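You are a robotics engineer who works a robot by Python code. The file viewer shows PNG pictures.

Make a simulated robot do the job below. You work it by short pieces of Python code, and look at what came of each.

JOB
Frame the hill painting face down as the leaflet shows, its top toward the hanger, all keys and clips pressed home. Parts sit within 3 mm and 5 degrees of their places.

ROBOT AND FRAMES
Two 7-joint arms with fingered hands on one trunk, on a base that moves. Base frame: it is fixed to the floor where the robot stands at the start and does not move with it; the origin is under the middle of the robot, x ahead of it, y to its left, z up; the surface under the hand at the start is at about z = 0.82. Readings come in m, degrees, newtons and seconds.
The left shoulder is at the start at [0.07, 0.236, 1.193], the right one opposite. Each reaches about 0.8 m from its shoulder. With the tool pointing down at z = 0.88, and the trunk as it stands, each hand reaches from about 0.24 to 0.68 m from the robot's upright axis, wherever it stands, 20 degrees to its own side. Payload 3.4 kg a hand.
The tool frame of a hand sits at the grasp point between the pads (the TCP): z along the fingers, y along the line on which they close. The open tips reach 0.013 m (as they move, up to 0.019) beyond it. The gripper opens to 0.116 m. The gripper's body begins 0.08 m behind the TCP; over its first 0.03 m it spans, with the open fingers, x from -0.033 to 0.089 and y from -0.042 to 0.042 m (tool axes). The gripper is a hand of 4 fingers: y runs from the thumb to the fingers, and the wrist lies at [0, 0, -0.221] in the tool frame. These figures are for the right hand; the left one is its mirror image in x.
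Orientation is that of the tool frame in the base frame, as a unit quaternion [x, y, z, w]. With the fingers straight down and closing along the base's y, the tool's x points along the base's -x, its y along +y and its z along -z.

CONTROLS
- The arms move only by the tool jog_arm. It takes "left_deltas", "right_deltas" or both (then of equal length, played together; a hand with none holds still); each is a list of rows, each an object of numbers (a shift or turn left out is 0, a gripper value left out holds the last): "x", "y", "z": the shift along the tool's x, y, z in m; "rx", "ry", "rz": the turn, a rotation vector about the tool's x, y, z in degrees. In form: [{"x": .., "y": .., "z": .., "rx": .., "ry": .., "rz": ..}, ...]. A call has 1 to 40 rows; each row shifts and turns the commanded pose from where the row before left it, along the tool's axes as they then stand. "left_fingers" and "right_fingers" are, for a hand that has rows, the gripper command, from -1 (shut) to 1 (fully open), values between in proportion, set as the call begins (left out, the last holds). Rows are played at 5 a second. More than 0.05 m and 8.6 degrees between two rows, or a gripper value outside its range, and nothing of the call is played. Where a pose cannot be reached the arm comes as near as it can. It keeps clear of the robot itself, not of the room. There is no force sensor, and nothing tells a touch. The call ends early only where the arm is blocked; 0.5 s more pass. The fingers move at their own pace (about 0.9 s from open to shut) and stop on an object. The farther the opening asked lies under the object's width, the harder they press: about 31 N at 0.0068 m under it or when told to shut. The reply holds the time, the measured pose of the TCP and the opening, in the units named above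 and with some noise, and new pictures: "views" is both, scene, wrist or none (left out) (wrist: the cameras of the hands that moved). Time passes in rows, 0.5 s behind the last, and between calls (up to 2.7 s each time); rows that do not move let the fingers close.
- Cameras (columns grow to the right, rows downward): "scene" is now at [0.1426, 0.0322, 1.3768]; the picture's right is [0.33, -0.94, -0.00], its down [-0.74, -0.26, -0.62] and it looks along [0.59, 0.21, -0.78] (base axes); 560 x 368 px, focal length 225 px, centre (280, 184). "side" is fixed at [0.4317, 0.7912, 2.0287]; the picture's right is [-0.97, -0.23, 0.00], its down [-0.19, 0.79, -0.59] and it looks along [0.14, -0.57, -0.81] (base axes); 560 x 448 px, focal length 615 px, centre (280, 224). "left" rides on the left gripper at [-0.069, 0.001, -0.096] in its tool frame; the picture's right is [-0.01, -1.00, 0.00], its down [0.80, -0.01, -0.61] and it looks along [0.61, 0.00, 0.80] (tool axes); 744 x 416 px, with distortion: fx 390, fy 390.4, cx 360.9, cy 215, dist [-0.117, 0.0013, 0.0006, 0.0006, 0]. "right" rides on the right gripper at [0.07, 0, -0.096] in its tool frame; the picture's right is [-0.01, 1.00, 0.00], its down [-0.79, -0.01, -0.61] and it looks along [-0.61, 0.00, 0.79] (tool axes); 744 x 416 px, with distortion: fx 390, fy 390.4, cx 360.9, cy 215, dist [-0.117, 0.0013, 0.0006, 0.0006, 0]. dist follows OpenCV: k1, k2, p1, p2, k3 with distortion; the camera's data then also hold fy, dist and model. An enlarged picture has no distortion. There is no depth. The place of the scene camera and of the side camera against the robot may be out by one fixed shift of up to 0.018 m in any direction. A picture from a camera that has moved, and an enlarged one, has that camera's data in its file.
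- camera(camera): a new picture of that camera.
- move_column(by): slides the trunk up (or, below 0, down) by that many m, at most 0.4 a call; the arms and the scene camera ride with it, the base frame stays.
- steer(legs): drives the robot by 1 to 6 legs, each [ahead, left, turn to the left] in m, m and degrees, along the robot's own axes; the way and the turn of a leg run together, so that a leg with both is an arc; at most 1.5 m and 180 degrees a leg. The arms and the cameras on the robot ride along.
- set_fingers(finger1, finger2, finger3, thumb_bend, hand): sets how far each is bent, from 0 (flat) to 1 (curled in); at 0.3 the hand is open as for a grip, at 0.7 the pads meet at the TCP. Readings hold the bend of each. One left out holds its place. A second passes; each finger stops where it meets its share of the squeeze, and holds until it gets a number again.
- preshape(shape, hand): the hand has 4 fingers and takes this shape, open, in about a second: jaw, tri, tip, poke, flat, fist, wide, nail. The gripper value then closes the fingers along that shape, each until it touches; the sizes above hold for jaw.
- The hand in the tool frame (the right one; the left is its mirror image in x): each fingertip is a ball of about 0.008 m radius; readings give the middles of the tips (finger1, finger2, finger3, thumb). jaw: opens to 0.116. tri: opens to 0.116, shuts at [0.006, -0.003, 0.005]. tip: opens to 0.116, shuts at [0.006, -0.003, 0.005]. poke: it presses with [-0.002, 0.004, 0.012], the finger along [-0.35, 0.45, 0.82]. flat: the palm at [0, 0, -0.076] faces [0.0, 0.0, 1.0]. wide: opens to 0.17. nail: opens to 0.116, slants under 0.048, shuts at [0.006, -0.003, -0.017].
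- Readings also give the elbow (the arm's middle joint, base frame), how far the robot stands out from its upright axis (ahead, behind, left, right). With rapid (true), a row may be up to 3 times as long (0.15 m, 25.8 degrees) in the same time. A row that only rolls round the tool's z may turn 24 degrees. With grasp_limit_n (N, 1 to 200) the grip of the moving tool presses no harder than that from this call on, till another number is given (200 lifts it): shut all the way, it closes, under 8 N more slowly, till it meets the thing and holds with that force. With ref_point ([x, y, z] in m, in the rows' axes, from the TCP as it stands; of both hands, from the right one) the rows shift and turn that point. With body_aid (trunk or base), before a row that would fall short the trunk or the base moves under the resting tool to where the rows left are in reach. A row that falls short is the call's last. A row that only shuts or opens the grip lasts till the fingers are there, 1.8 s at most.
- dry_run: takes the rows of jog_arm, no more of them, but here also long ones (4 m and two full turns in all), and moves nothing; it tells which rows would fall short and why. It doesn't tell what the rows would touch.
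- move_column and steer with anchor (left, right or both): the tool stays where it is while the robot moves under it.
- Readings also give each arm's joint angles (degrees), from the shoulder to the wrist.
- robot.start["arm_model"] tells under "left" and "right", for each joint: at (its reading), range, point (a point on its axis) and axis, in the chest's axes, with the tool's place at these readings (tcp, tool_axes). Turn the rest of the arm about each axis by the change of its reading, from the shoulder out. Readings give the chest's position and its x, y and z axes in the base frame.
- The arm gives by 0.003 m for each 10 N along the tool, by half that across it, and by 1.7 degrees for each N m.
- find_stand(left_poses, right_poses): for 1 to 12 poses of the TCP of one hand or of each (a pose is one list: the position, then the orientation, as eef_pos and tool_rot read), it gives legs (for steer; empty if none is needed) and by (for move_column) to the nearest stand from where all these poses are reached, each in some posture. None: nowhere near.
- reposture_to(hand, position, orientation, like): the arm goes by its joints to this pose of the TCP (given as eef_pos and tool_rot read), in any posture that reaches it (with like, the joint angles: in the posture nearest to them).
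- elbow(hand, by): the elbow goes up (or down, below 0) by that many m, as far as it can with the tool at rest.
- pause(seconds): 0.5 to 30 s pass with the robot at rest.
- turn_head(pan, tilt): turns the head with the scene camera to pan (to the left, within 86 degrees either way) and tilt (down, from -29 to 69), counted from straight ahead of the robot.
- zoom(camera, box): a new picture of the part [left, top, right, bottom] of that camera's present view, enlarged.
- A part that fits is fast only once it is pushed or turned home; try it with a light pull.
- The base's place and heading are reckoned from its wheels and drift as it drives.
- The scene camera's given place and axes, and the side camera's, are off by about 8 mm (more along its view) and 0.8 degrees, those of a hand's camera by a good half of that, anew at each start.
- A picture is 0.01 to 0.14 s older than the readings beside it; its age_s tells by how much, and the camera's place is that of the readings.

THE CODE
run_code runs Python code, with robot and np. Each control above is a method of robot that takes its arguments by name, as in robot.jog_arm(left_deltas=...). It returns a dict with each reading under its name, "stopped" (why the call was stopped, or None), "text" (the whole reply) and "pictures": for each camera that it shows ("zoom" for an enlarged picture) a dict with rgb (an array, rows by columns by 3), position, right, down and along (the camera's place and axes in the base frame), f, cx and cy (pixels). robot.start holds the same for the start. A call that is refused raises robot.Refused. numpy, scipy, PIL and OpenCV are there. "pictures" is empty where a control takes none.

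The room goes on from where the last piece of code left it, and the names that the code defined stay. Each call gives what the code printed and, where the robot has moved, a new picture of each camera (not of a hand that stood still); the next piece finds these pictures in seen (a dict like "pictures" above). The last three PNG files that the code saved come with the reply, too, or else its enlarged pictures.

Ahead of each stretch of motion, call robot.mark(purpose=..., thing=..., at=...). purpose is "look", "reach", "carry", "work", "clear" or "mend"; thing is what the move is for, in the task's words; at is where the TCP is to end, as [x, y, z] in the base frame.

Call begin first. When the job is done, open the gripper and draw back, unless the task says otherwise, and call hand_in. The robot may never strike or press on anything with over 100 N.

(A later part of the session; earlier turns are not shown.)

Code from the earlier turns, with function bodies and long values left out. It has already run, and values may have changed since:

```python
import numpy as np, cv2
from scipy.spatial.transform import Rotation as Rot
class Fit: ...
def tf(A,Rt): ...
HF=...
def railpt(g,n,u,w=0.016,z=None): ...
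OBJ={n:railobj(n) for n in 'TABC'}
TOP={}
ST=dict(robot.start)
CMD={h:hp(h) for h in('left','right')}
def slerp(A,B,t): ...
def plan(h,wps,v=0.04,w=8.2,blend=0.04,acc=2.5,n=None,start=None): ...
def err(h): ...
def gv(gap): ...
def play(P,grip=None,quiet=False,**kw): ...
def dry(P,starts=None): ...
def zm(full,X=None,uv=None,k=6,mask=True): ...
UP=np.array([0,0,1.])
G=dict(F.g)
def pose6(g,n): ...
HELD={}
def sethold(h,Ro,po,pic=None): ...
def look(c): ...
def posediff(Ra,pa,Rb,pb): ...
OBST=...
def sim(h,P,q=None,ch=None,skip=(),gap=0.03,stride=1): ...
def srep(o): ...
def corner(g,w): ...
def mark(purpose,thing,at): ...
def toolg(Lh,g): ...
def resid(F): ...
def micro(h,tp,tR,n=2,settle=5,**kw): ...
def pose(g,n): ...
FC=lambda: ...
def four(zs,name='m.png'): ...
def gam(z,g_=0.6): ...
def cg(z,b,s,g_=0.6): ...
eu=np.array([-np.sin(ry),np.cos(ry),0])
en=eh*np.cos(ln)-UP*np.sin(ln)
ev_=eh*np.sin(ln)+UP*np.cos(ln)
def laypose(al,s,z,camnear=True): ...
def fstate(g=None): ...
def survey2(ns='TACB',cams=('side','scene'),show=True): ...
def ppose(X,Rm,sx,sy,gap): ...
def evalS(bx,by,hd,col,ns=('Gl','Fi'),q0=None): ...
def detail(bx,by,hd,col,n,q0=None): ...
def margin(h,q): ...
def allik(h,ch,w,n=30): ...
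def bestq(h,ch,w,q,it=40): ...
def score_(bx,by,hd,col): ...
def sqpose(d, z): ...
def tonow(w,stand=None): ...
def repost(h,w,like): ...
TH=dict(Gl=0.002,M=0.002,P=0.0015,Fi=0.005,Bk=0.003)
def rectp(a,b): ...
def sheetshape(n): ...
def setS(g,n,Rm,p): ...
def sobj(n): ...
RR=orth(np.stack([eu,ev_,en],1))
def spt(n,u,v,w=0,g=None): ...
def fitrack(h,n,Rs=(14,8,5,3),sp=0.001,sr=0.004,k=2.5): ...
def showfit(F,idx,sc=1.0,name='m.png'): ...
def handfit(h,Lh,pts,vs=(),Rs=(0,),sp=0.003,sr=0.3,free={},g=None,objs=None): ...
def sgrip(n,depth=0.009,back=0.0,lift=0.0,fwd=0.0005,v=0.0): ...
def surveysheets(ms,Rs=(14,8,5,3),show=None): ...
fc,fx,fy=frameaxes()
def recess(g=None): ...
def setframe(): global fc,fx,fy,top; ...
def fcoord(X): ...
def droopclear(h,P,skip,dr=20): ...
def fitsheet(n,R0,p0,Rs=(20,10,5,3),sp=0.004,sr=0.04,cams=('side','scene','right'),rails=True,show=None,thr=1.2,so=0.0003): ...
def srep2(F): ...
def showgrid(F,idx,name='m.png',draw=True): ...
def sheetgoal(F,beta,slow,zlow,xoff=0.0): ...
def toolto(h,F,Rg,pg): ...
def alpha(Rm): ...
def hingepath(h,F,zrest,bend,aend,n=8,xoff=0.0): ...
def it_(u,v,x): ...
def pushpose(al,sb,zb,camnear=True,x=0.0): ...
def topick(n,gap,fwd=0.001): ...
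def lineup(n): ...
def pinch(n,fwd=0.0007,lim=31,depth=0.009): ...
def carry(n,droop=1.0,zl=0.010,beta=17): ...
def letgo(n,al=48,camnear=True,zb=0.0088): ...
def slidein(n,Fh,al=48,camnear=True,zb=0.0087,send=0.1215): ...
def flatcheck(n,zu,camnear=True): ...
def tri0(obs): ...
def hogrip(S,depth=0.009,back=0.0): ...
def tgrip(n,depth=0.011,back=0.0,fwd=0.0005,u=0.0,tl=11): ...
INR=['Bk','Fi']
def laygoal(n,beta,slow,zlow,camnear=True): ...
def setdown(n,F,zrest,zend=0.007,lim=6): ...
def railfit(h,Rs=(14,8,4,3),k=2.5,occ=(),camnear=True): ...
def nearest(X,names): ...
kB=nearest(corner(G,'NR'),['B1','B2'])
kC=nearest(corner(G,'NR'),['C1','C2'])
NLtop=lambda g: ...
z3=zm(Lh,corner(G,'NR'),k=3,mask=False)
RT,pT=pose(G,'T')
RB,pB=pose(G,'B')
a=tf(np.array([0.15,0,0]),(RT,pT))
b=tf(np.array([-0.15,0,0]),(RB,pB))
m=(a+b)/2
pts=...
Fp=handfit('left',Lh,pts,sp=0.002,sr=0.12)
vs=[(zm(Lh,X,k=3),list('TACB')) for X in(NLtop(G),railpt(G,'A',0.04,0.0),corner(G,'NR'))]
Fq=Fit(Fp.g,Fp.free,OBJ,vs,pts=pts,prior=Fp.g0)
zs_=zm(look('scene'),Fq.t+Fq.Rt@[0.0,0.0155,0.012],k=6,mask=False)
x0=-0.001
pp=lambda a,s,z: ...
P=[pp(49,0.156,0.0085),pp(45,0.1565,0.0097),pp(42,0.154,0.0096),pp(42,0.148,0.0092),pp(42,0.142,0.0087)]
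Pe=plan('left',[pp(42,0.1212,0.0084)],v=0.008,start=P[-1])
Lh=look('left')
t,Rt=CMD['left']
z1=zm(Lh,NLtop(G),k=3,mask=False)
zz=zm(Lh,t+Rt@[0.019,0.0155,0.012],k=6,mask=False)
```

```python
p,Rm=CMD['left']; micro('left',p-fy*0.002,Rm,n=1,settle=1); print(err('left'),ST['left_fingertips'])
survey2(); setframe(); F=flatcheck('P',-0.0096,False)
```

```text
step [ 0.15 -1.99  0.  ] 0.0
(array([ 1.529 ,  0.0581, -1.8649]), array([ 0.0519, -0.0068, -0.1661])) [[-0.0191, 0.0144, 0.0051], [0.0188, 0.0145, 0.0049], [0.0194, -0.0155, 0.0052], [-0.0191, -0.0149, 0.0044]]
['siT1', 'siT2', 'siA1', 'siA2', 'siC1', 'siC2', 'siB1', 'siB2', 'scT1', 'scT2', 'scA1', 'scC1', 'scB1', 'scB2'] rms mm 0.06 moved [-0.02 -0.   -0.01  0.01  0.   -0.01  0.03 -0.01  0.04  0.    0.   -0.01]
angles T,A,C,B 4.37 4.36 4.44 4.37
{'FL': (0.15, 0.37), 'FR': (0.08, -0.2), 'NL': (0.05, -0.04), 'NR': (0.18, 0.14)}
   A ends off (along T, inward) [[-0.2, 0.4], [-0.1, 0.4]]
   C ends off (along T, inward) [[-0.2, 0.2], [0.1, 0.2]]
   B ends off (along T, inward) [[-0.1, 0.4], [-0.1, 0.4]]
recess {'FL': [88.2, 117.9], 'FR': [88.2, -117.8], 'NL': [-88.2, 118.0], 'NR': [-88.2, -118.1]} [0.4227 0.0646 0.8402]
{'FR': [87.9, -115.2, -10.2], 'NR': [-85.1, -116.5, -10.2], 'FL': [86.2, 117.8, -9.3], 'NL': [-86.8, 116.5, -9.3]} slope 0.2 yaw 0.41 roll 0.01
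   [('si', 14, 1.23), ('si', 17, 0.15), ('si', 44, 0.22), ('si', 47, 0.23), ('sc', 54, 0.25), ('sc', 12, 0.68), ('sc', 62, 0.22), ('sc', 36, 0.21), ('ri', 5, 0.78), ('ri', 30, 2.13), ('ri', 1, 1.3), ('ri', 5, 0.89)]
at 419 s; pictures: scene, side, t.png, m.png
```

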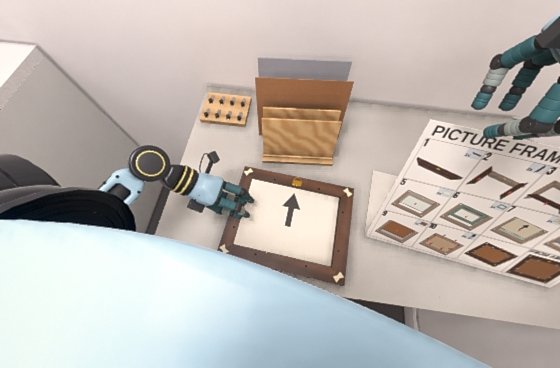

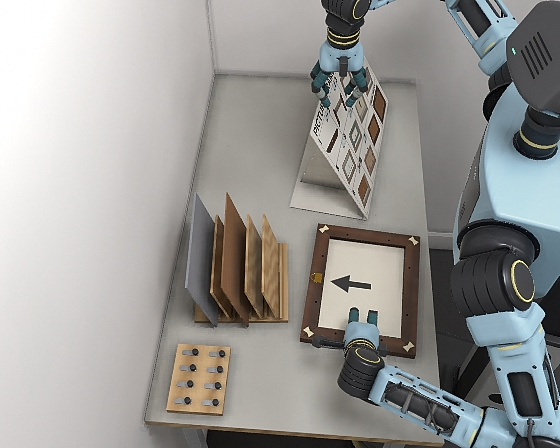

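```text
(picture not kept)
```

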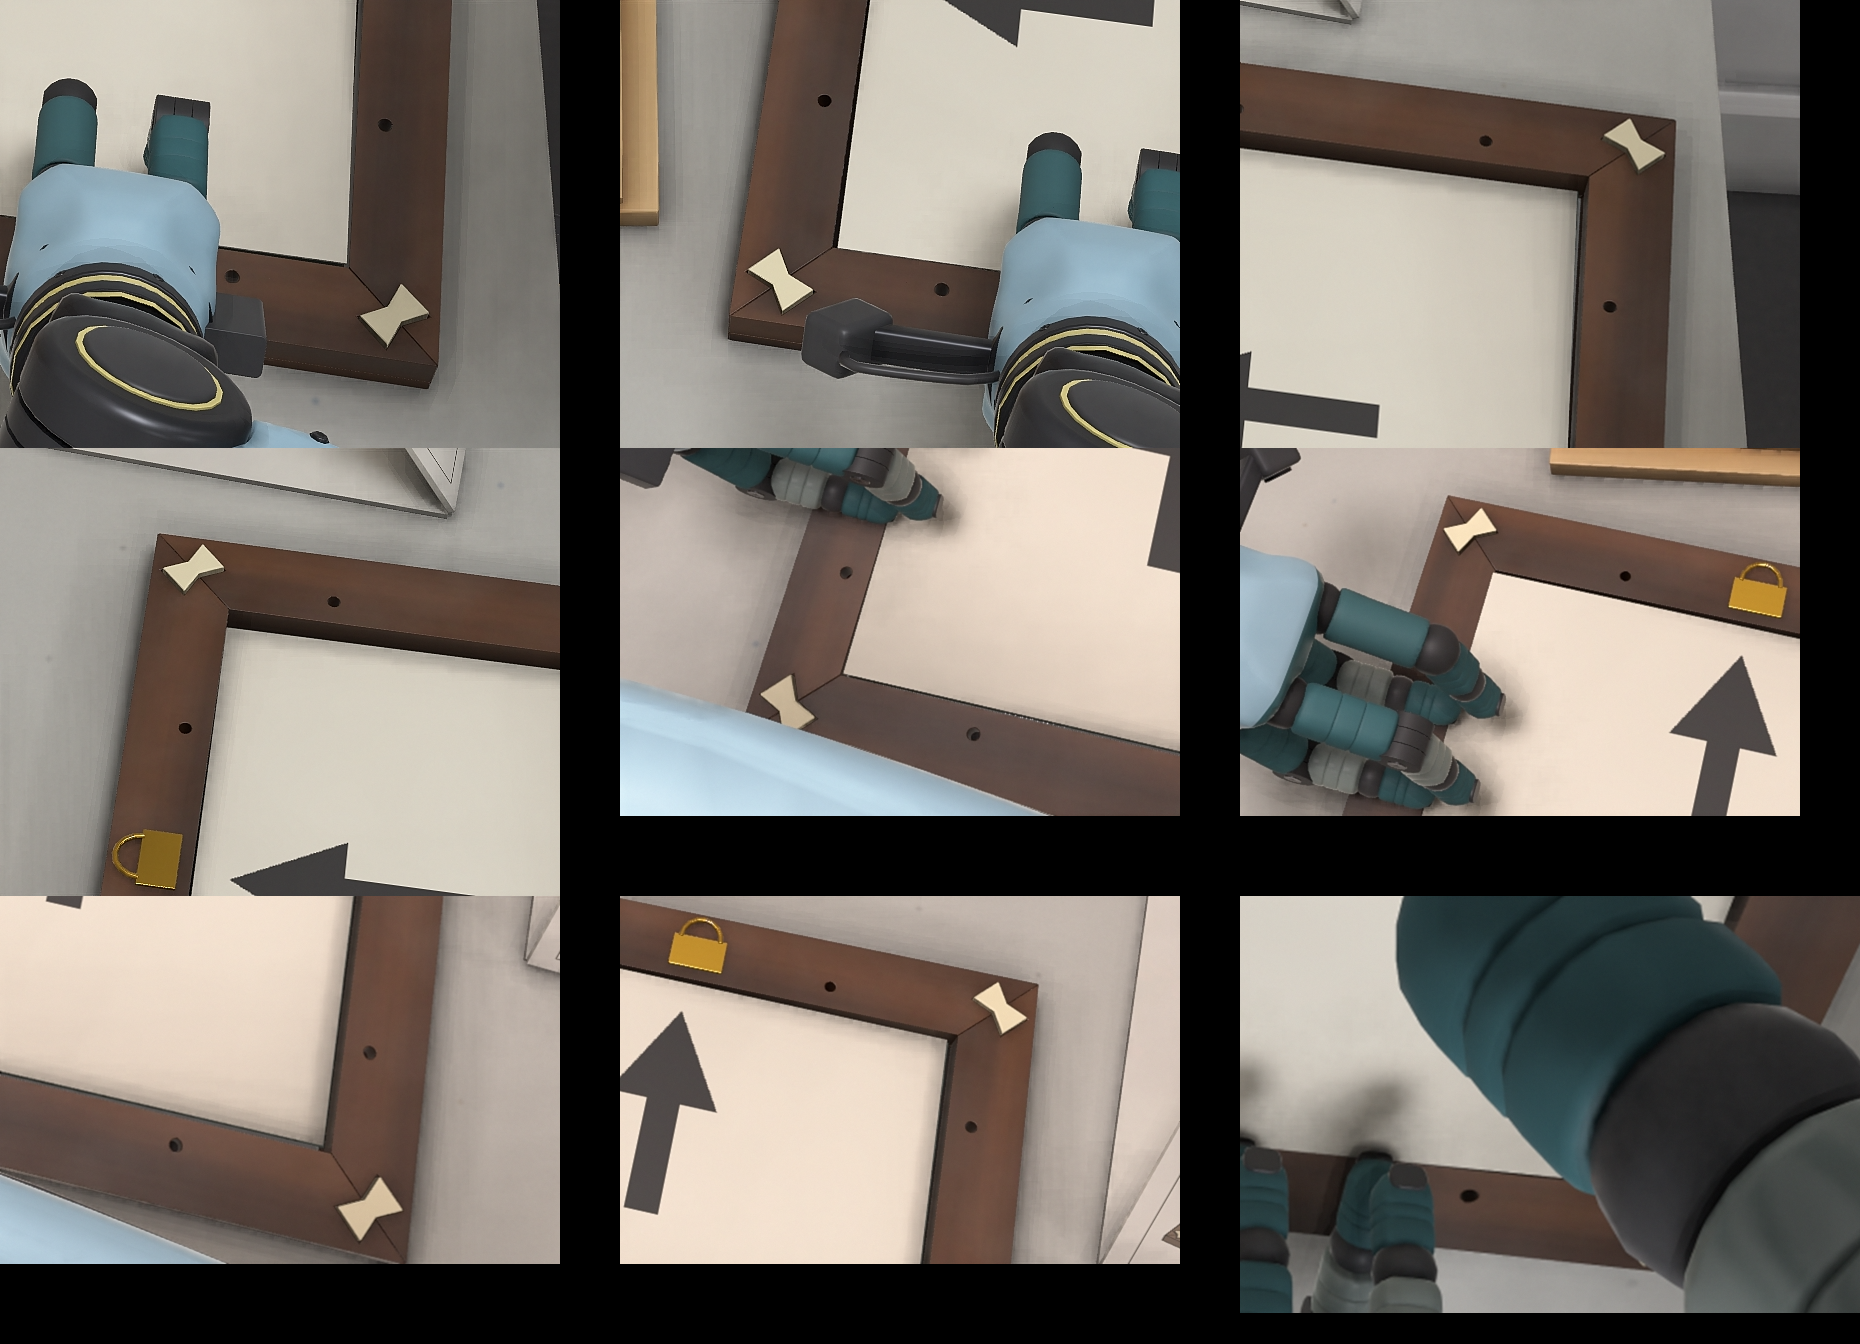

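```python
p,Rm=CMD['left']; micro('left',p-fy*0.0014,Rm,n=1,settle=1); print(err('left'),ST['left_fingertips'])
survey2(show=False); setframe(); F=flatcheck('P',-0.0096,False)
```

```text
step [ 0.11 -1.4   0.  ] 0.0
(array([ 1.8979, -1.0507, -0.7649]), array([ 0.0485,  0.0978, -0.2126])) [[-0.0191, 0.0144, 0.0051], [0.0188, 0.0145, 0.0049], [0.0194, -0.0155, 0.0052], [-0.0191, -0.0149, 0.0044]]
recess {'FL': [88.2, 118.0], 'FR': [88.3, -117.7], 'NL': [-88.2, 117.9], 'NR': [-88.3, -118.1]} [0.4227 0.0646 0.8402]
{'FR': [87.9, -115.6, -9.9], 'NR': [-85.1, -116.7, -10.1], 'FL': [86.4, 117.4, -9.6], 'NL': [-86.6, 116.3, -9.9]} slope 0.1 yaw 0.35 roll 0.08
   [('si', 18, 0.25), ('si', 17, 0.44), ('si', 45, 0.14), ('si', 47, 0.38), ('sc', 59, 0.88), ('sc', 31, 0.2), ('sc', 62, 0.44), ('sc', 43, 0.31), ('ri', 25, 0.12), ('ri', 61, 0.13), ('ri', 3, 1.48), ('ri', 10, 0.24)]
at 420 s; pictures: scene, side, t.png, m.png
```

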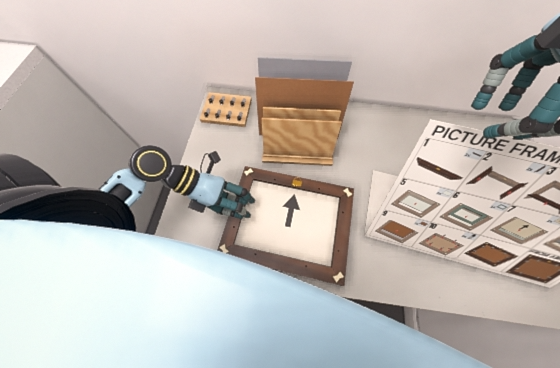

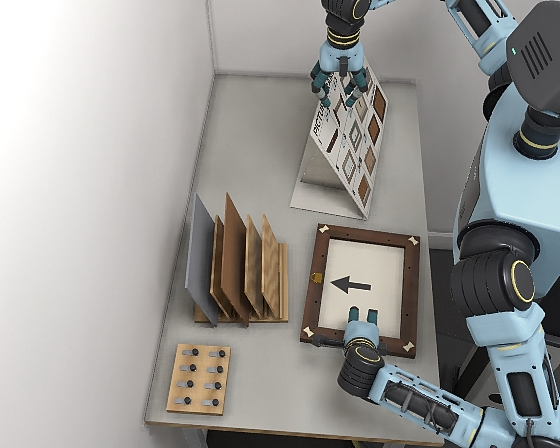

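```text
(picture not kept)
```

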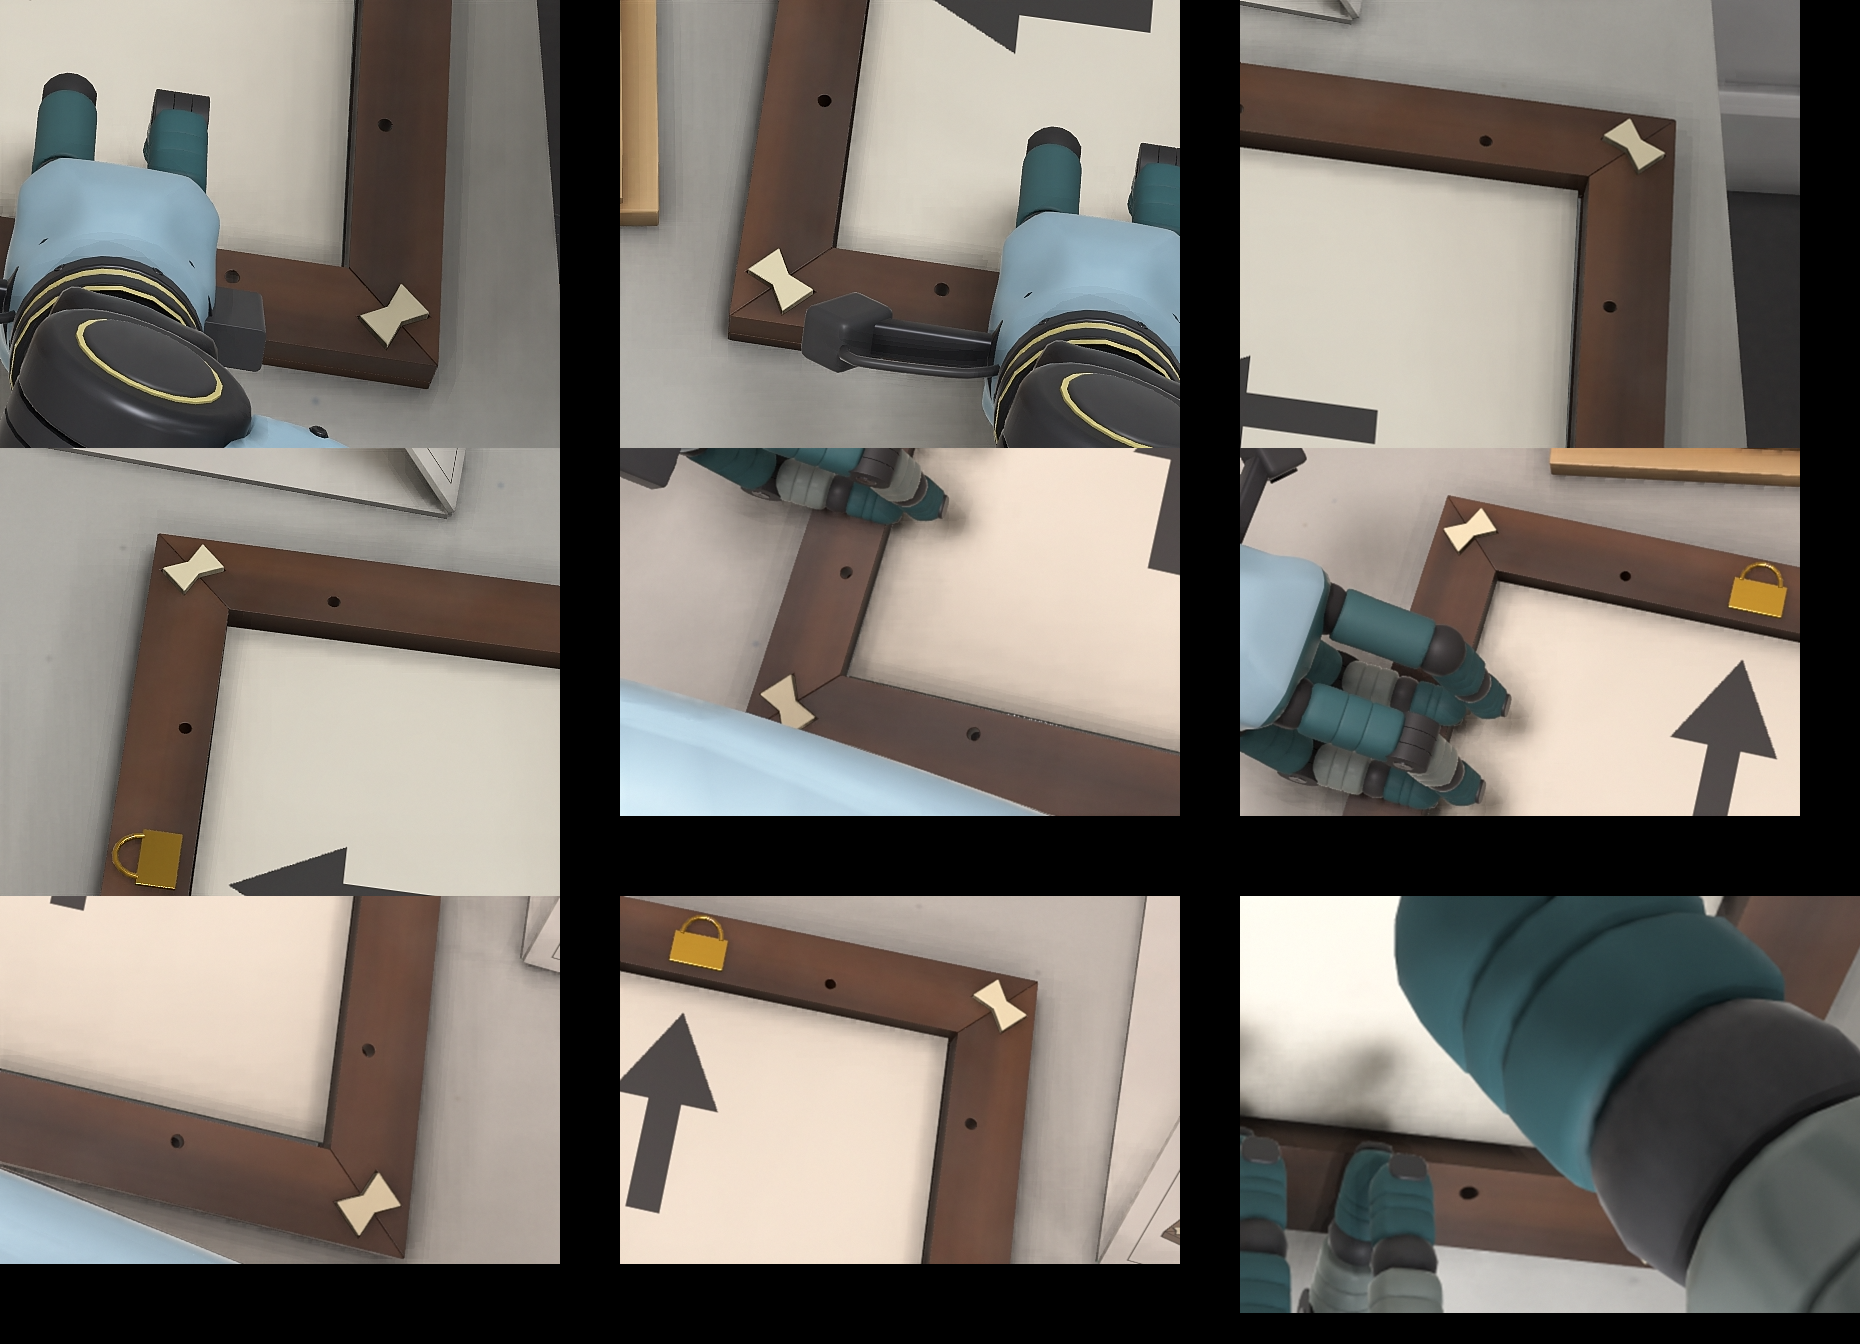

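```python
setS(G,'P',F.R,F.p); OBST.pop('rackfront',None)
for n in('P','Gl','Bk','M','Fi'):
    c_=(TOP[n][0]+TOP[n][1])/2-ev_*(0.05+0.0615)+en*(TH[n]/2+0.002); OBST['d'+n]=(c_,RR,np.array([0.099,0.0615,0.002]))
Fs=surveysheets(['Bk','Fi'],show=[0,1,3,4])
for n in INR: setS(G,n,*pose6(Fs.g,'s'+n))
P=topick('Fi',0.013,fwd=0.001)
def liftpath(n):
    w=sgrip(n); Rm=w[1]; a=(w[0]+ev_*0.04-en*0.004,Rm); b=(w[0]+ev_*0.10-en*0.016,Rm); R2=Rot.from_rotvec(eu*np.radians(-8)).as_matrix()@Rm; c=(w[0]+ev_*0.145-en*0.032,R2); R3=Rot.from_rotvec(eu*np.radians(-20)).as_matrix()@Rm; d=(w[0]+ev_*0.172-en*0.068,R3)
    return w,a,[b,c,d]
w,a,vias=liftpath('Fi'); keep=HELD['left']; sethold('left',*pose6(G,'sFi'),dict(tcp=w[0],Rt=w[1]))
def carry2(n,a,vias,droop=1.5,zl=0.011,beta=17):
    Rg,pg=laygoal(n,beta,-0.060,zl); Rh,ph=HELD['left']; dR=Rot.from_rotvec([np.radians(droop),0,0]).as_matrix(); Rt_=Rg@(dR@Rh).T; end=(pg-Rt_@dR@ph,Rt_)
    ov=(end[0]+UP*0.05+fx*0.012,Rot.from_rotvec(fx*np.radians(-4)).as_matrix()@end[1]); mid=(np.array([0.565,0.235,1.09]),slerp(a[1],ov[1],0.55))
    return plan('left',vias+[mid,ov,end],v=0.036,w=8,blend=0.02,start=a),(Rg,pg)
Pc,goal=carry2('Fi',a,vias); o0=sim('left',P+[w,a],gap=0.005,skip=('sFi',)); o=sim('left',Pc,q=o0['Q'][-1],gap=0.005,skip=('sFi',))
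print(srep(o0),o0['Q'][:,3].min()); print(len(Pc),srep(o),droopclear('left',Pc,('sFi',),4),droopclear('left',Pc,('sFi',),0))
print(dry({'left':P[::2]+[w,a]+Pc[::2]+[laypose(35,0.167,0.85),pushpose(42,0.183,0.01),pushpose(42,0.12,0.01)]}))
```

```text
Bk [-0.2 -0.3  1.1] [ 0.81 -0.06 -0.02]
Fi [0.9 0.4 0.7] [ 1.27 -0.04  0.23]
15 ({'e': 0.0, 'lim': 7.992, 'sBk': 0.041, 'sFi': 0.006, 'dP': 0.062, 'dGl': 0.059, 'dBk': 0.05, 'dM': 0.026, 'dFi': 0.022, 'wall': 0.034, 'table': 0.025}, [34.0, 25.0, 5.0, 32.0, 106.0, -97.0, -4.0]) lowest over clips 0.862 every row is in reach
({'e': 0.0, 'lim': 7.992, 'sBk': 0.021, 'dP': 0.061, 'dGl': 0.051, 'dBk': 0.038, 'dM': 0.007, 'dFi': 0.001, 'wall': 0.025, 'table': 0.025}, [29.0, 24.0, 6.0, 47.0, 107.0, -92.0, 7.0]) 30.151895687216882
20 ({'e': 0.0, 'lim': 3.534, 'sBk': 0.02, 'dP': 0.078, 'dGl': 0.052, 'dBk': 0.037, 'dM': 0.006, 'dFi': 0.001, 'wall': 0.023, 'table': 0.051}, [-32.0, 3.0, 36.0, 119.0, 95.0, -111.0, -92.0]) {'sBk': 0.01, 'dP': 0.048, 'dGl': 0.054, 'dBk': 0.043, 'dM': 0.01, 'dFi': 0.005, 'wall': 0.04, 'table': 0.024} {'sBk': 0.012, 'dP': 0.05, 'dGl': 0.058, 'dBk': 0.043, 'dM': 0.009, 'dFi': 0.008, 'wall': 0.044, 'table': 0.039}
every row is in reach
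at 420 s; pictures: scene, side, t.png, m.png
```

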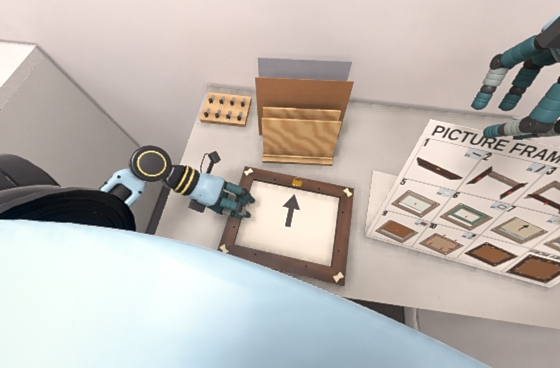

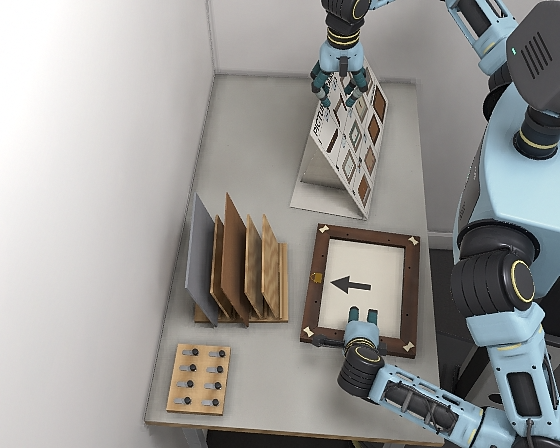

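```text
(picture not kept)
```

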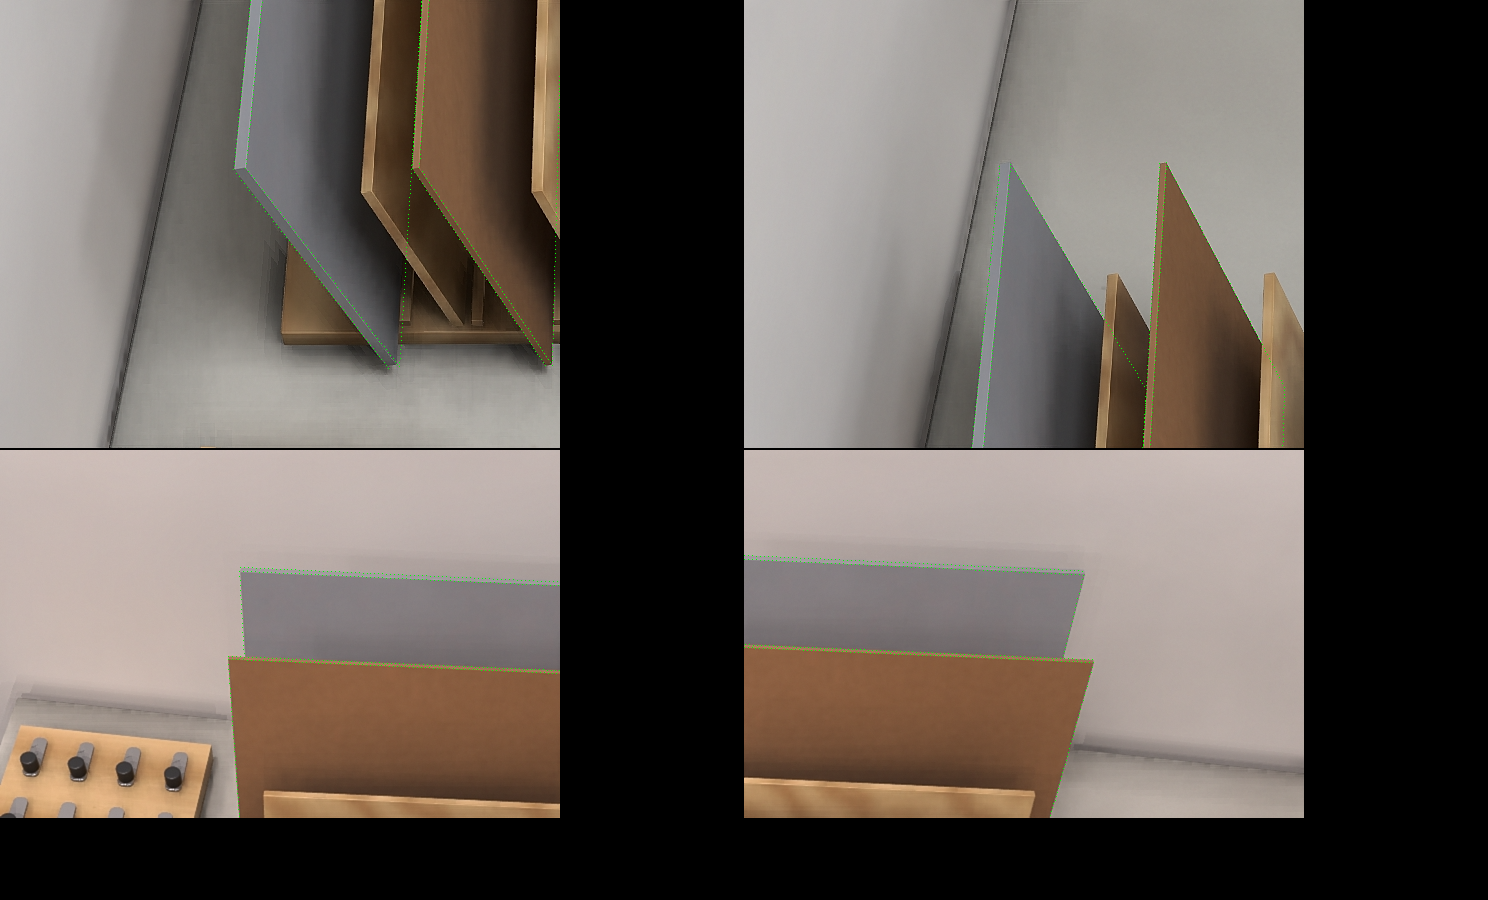

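```python
mark('reach','grey filler',sgrip('Fi')[0].tolist())
play({'left':P+[P[-1]]},{'left':gv(0.013)},quiet=True); print(err('left'),ST['left_fingertips'],ST['left_joint angles'],ST['chest position'])
Ll,za,zb=lineup('Fi')
```

```text
(array([ 1.6816,  0.271 , -1.6385]), array([-0.1456,  0.2345, -0.2601])) [[-0.0191, 0.0144, 0.0051], [0.019, 0.0137, 0.0048], [0.0194, -0.0155, 0.0052], [-0.0191, -0.0149, 0.0044]] [34.4, 24.9, 6.1, 31.2, 105.0, -97.2, -4.3] [0.1595 0.0293 1.2303]
at 423 s; pictures: scene, left, side, t.png, m.png
```

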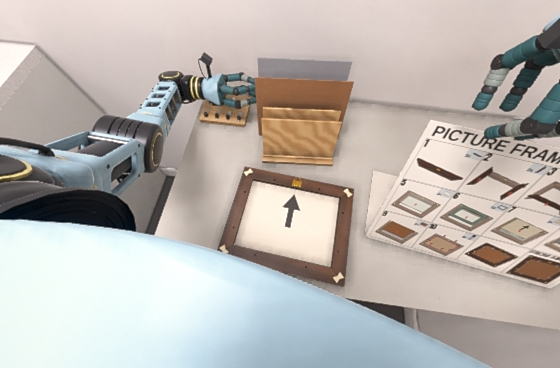

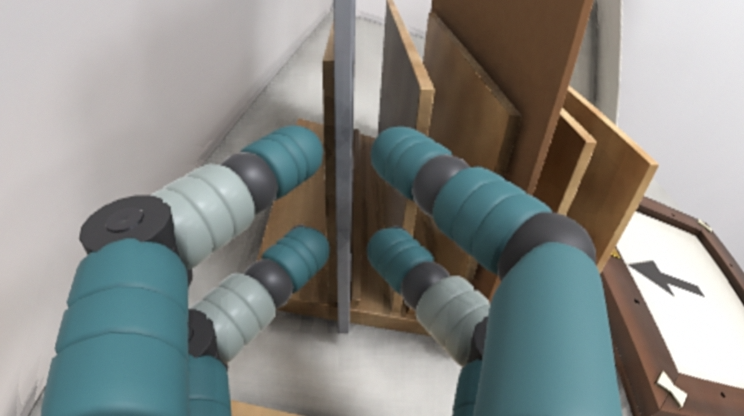

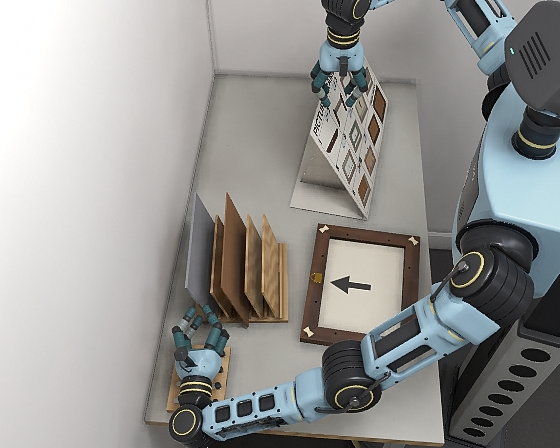

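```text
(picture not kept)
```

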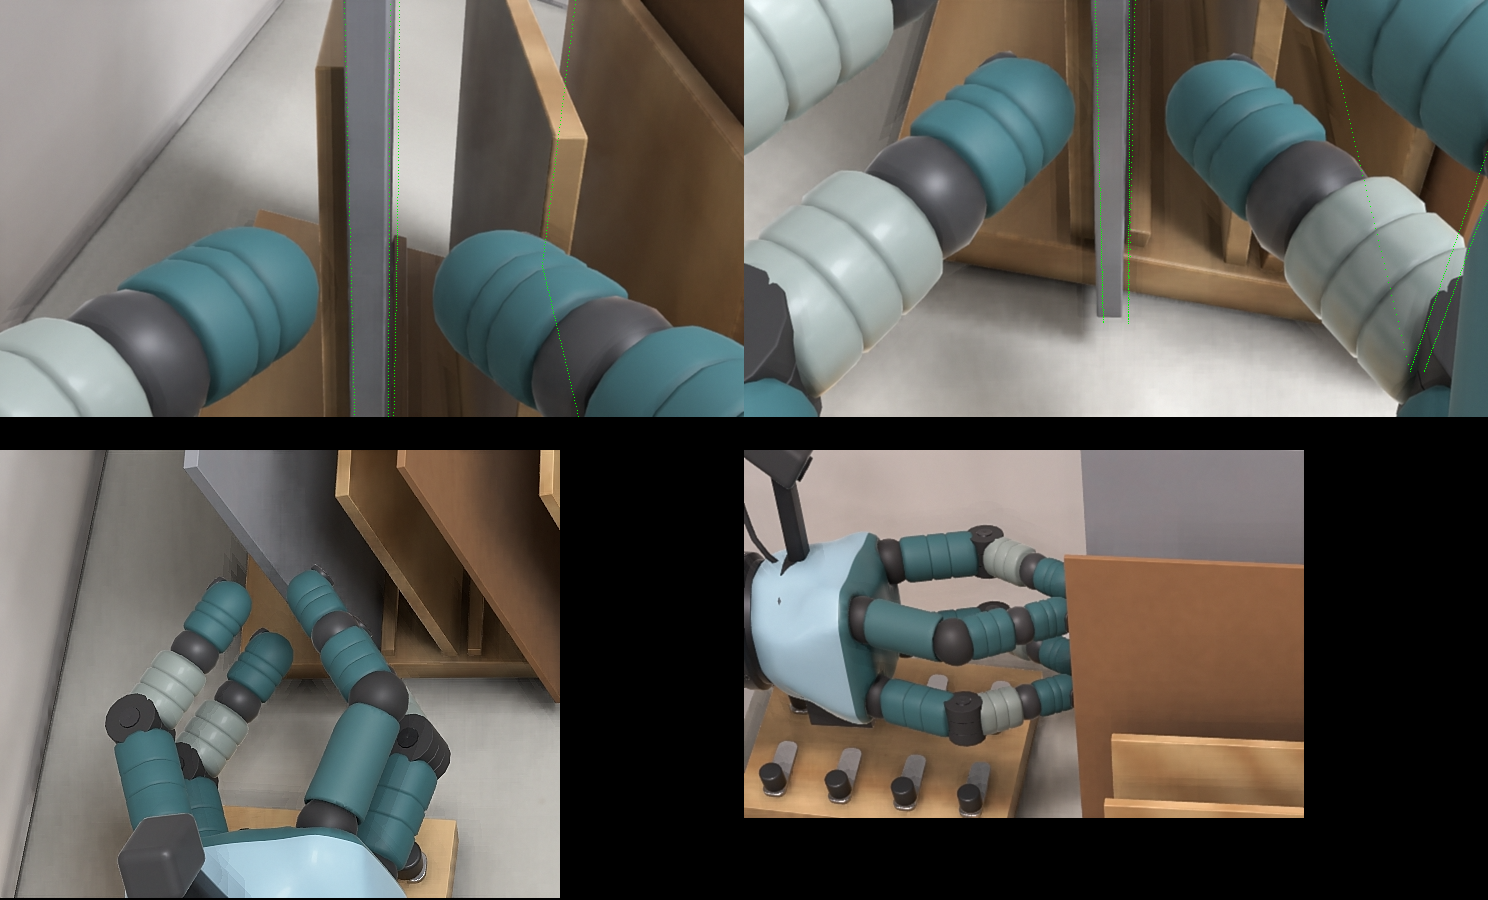

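```python
pinch('Fi',fwd=0.0003,lim=24)
```

```text
(array([ 1.4339, -1.2716, -0.9783]), array([-0.1456,  0.2345, -0.2601]))
(array([ 1.5339, -1.2726, -0.8783]), array([-0.1456,  0.2345, -0.2601])) [[-0.0185, 0.0075, 0.0049], [0.0191, 0.0067, 0.0038], [0.019, -0.007, 0.0034], [-0.019, -0.0082, 0.0048]] 426.9
(array([ 1.1108, -1.4514, -1.98  ]), array([ 0.0501,  0.2581, -0.5154])) [[-0.0185, 0.0075, 0.0049], [0.0191, 0.0067, 0.0038], [0.019, -0.007, 0.0034], [-0.019, -0.0082, 0.0048]] 428.4
at 429 s; pictures: scene, left, side, t.png, m.png
```

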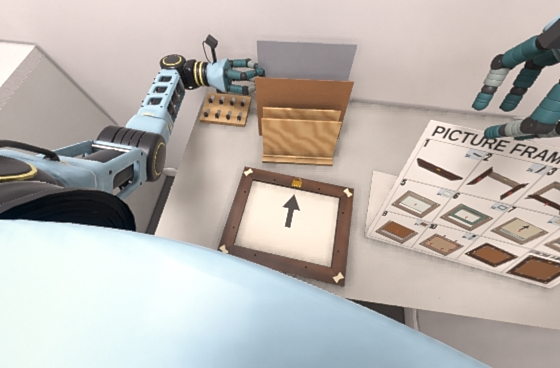

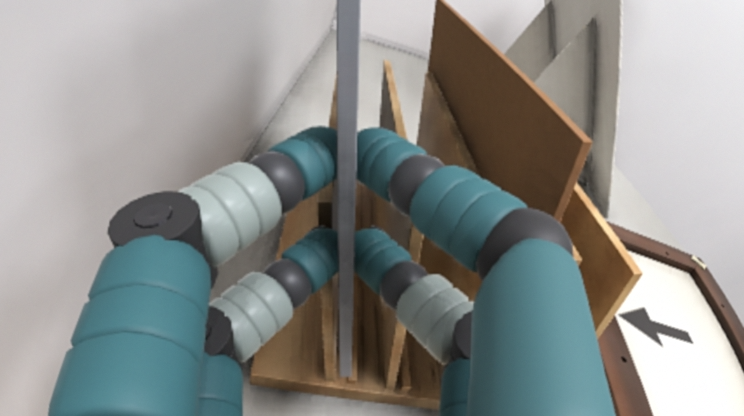

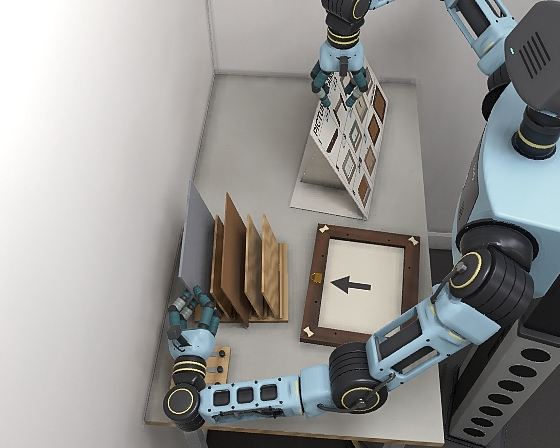

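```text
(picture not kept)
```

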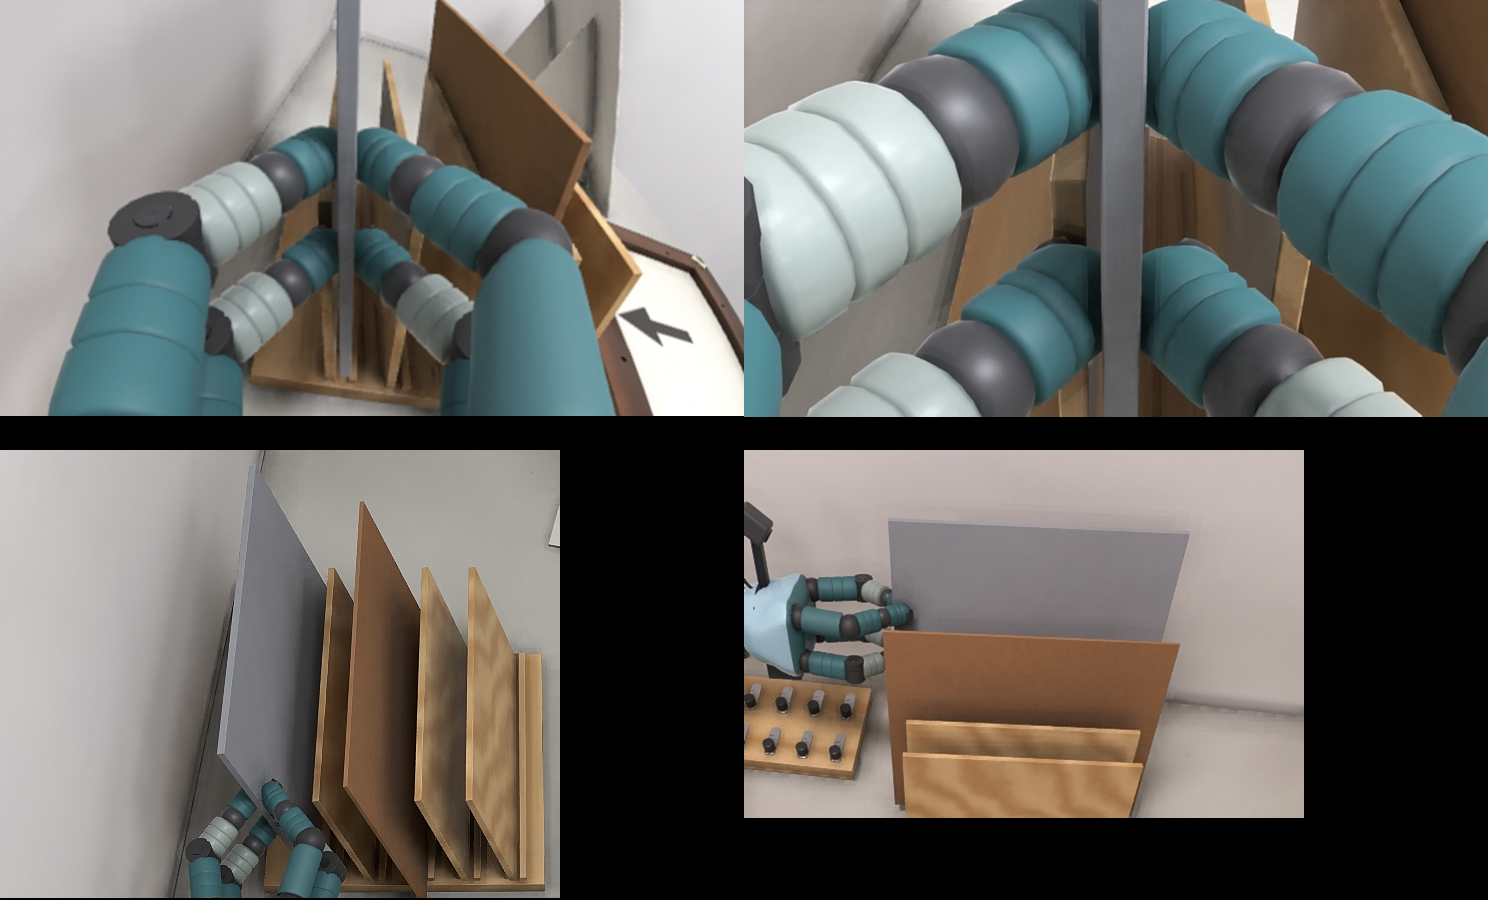

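```python
w=sgrip('Fi'); Rm=w[1]; rt=lambda a:Rot.from_rotvec(eu*np.radians(-a)).as_matrix()@Rm
vias=[(w[0]+ev_*0.10-en*0.013,Rm),(w[0]+ev_*0.15-en*0.030,rt(8)),(w[0]+ev_*0.182-en*0.068,rt(20))]
def carry2(n,a,vias,droop=1.5,zl=0.011,beta=17,mid=(0.565,0.232,1.10),fr=0.55):
    Rg,pg=laygoal(n,beta,-0.060,zl); Rh,ph=HELD['left']; dR=Rot.from_rotvec([np.radians(droop),0,0]).as_matrix(); Rt_=Rg@(dR@Rh).T; end=(pg-Rt_@dR@ph,Rt_)
    ov=(end[0]+UP*0.05+fx*0.012,Rot.from_rotvec(fx*np.radians(-4)).as_matrix()@end[1]); mid=(np.array(mid),slerp(a[1],ov[1],fr))
    return plan('left',vias+[mid,ov,end],v=0.036,w=8,blend=0.02,start=a),(Rg,pg)
Pc,goal=carry2('Fi',CMD['left'],vias); r=dry({'left':Pc}); c1=droopclear('left',Pc,('sFi',),4); print(len(Pc),r,c1,srep(sim('left',Pc,gap=0.005,skip=('sFi',))))
assert 'every row' in r and c1['sBk']>0.015
play({'left':Pc+[Pc[-1]]},quiet=True); print(err('left'),ST['left_fingertips'],ST['left_joint angles'],ST['time_s'])
INR=['Bk']; OBST.pop('sFi',None)
F=fitsheet('Fi',*goal,Rs=(24,12,6,4,3),sp=0.003,sr=0.02,show=[0,1,2,3,4,5,6,8,9])
```

```text
20 every row is in reach {'sBk': 0.021, 'dP': 0.053, 'dBk': 0.046, 'dM': 0.013, 'dFi': 0.002, 'wall': 0.038, 'table': 0.024} ({'e': 0.0, 'lim': 1.426, 'sBk': 0.021, 'dGl': 0.054, 'dBk': 0.038, 'dM': 0.008, 'dFi': 0.001, 'wall': 0.021, 'table': 0.05}, [-31.0, 1.0, 37.0, 120.0, 94.0, -113.0, -92.0])
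(array([ 3.333 ,  0.2105, -2.0374]), array([-0.2983,  0.1118, -0.3752])) [[-0.0185, 0.0075, 0.0049], [0.0191, 0.0067, 0.0038], [0.019, -0.007, 0.0034], [-0.019, -0.0082, 0.0048]] [-39.9, 15.7, 29.0, 118.9, 103.9, -96.7, -94.6] 433.8
{'NL': [-86.0, 163.6, 76.5], 'FL': [86.9, 161.1, 78.5], 'NR': [-88.5, -58.7, 7.0], 'FR': [84.5, -61.2, 8.9]} slope 17.4 yaw -0.62 roll 0.65
   [('si', 47, 0.21), ('si', 46, 0.14), ('si', 53, 0.56), ('si', 52, 0.26), ('sc', 43, 0.1), ('sc', 62, 0.29), ('sc', 33, 0.42), ('sc', 55, 0.86), ('ri', 76, 2.76), ('ri', 37, 2.54), ('ri', 45, 0.56), ('ri', 29, 0.14)]
at 434 s; pictures: scene, left, side, t.png, m.png
```

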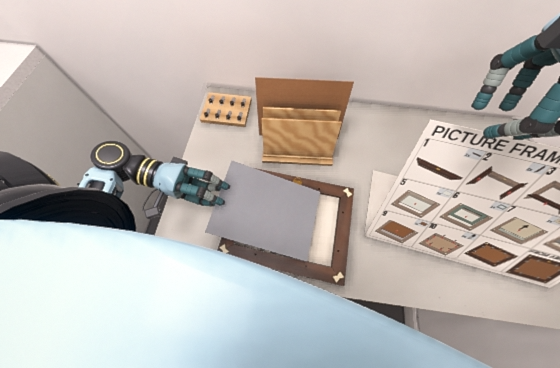

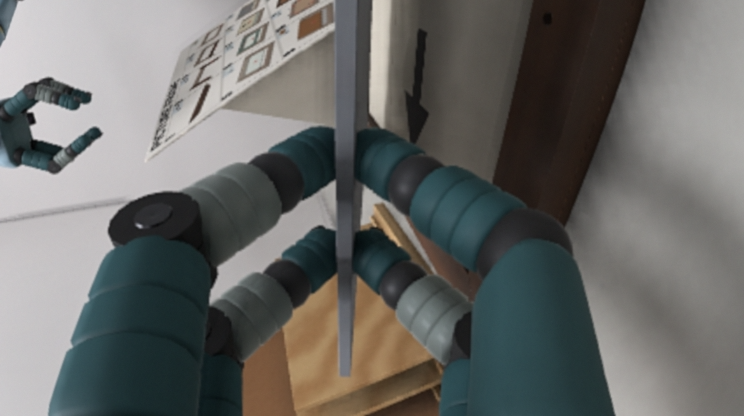

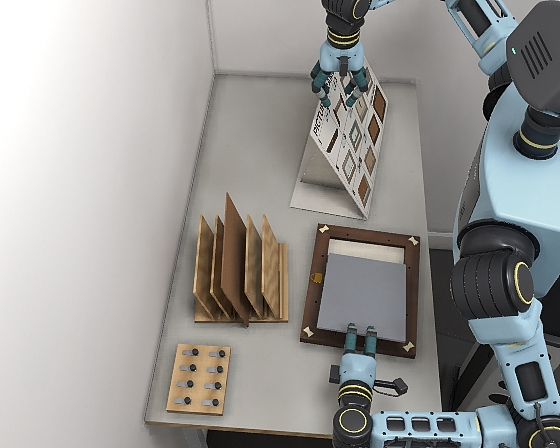

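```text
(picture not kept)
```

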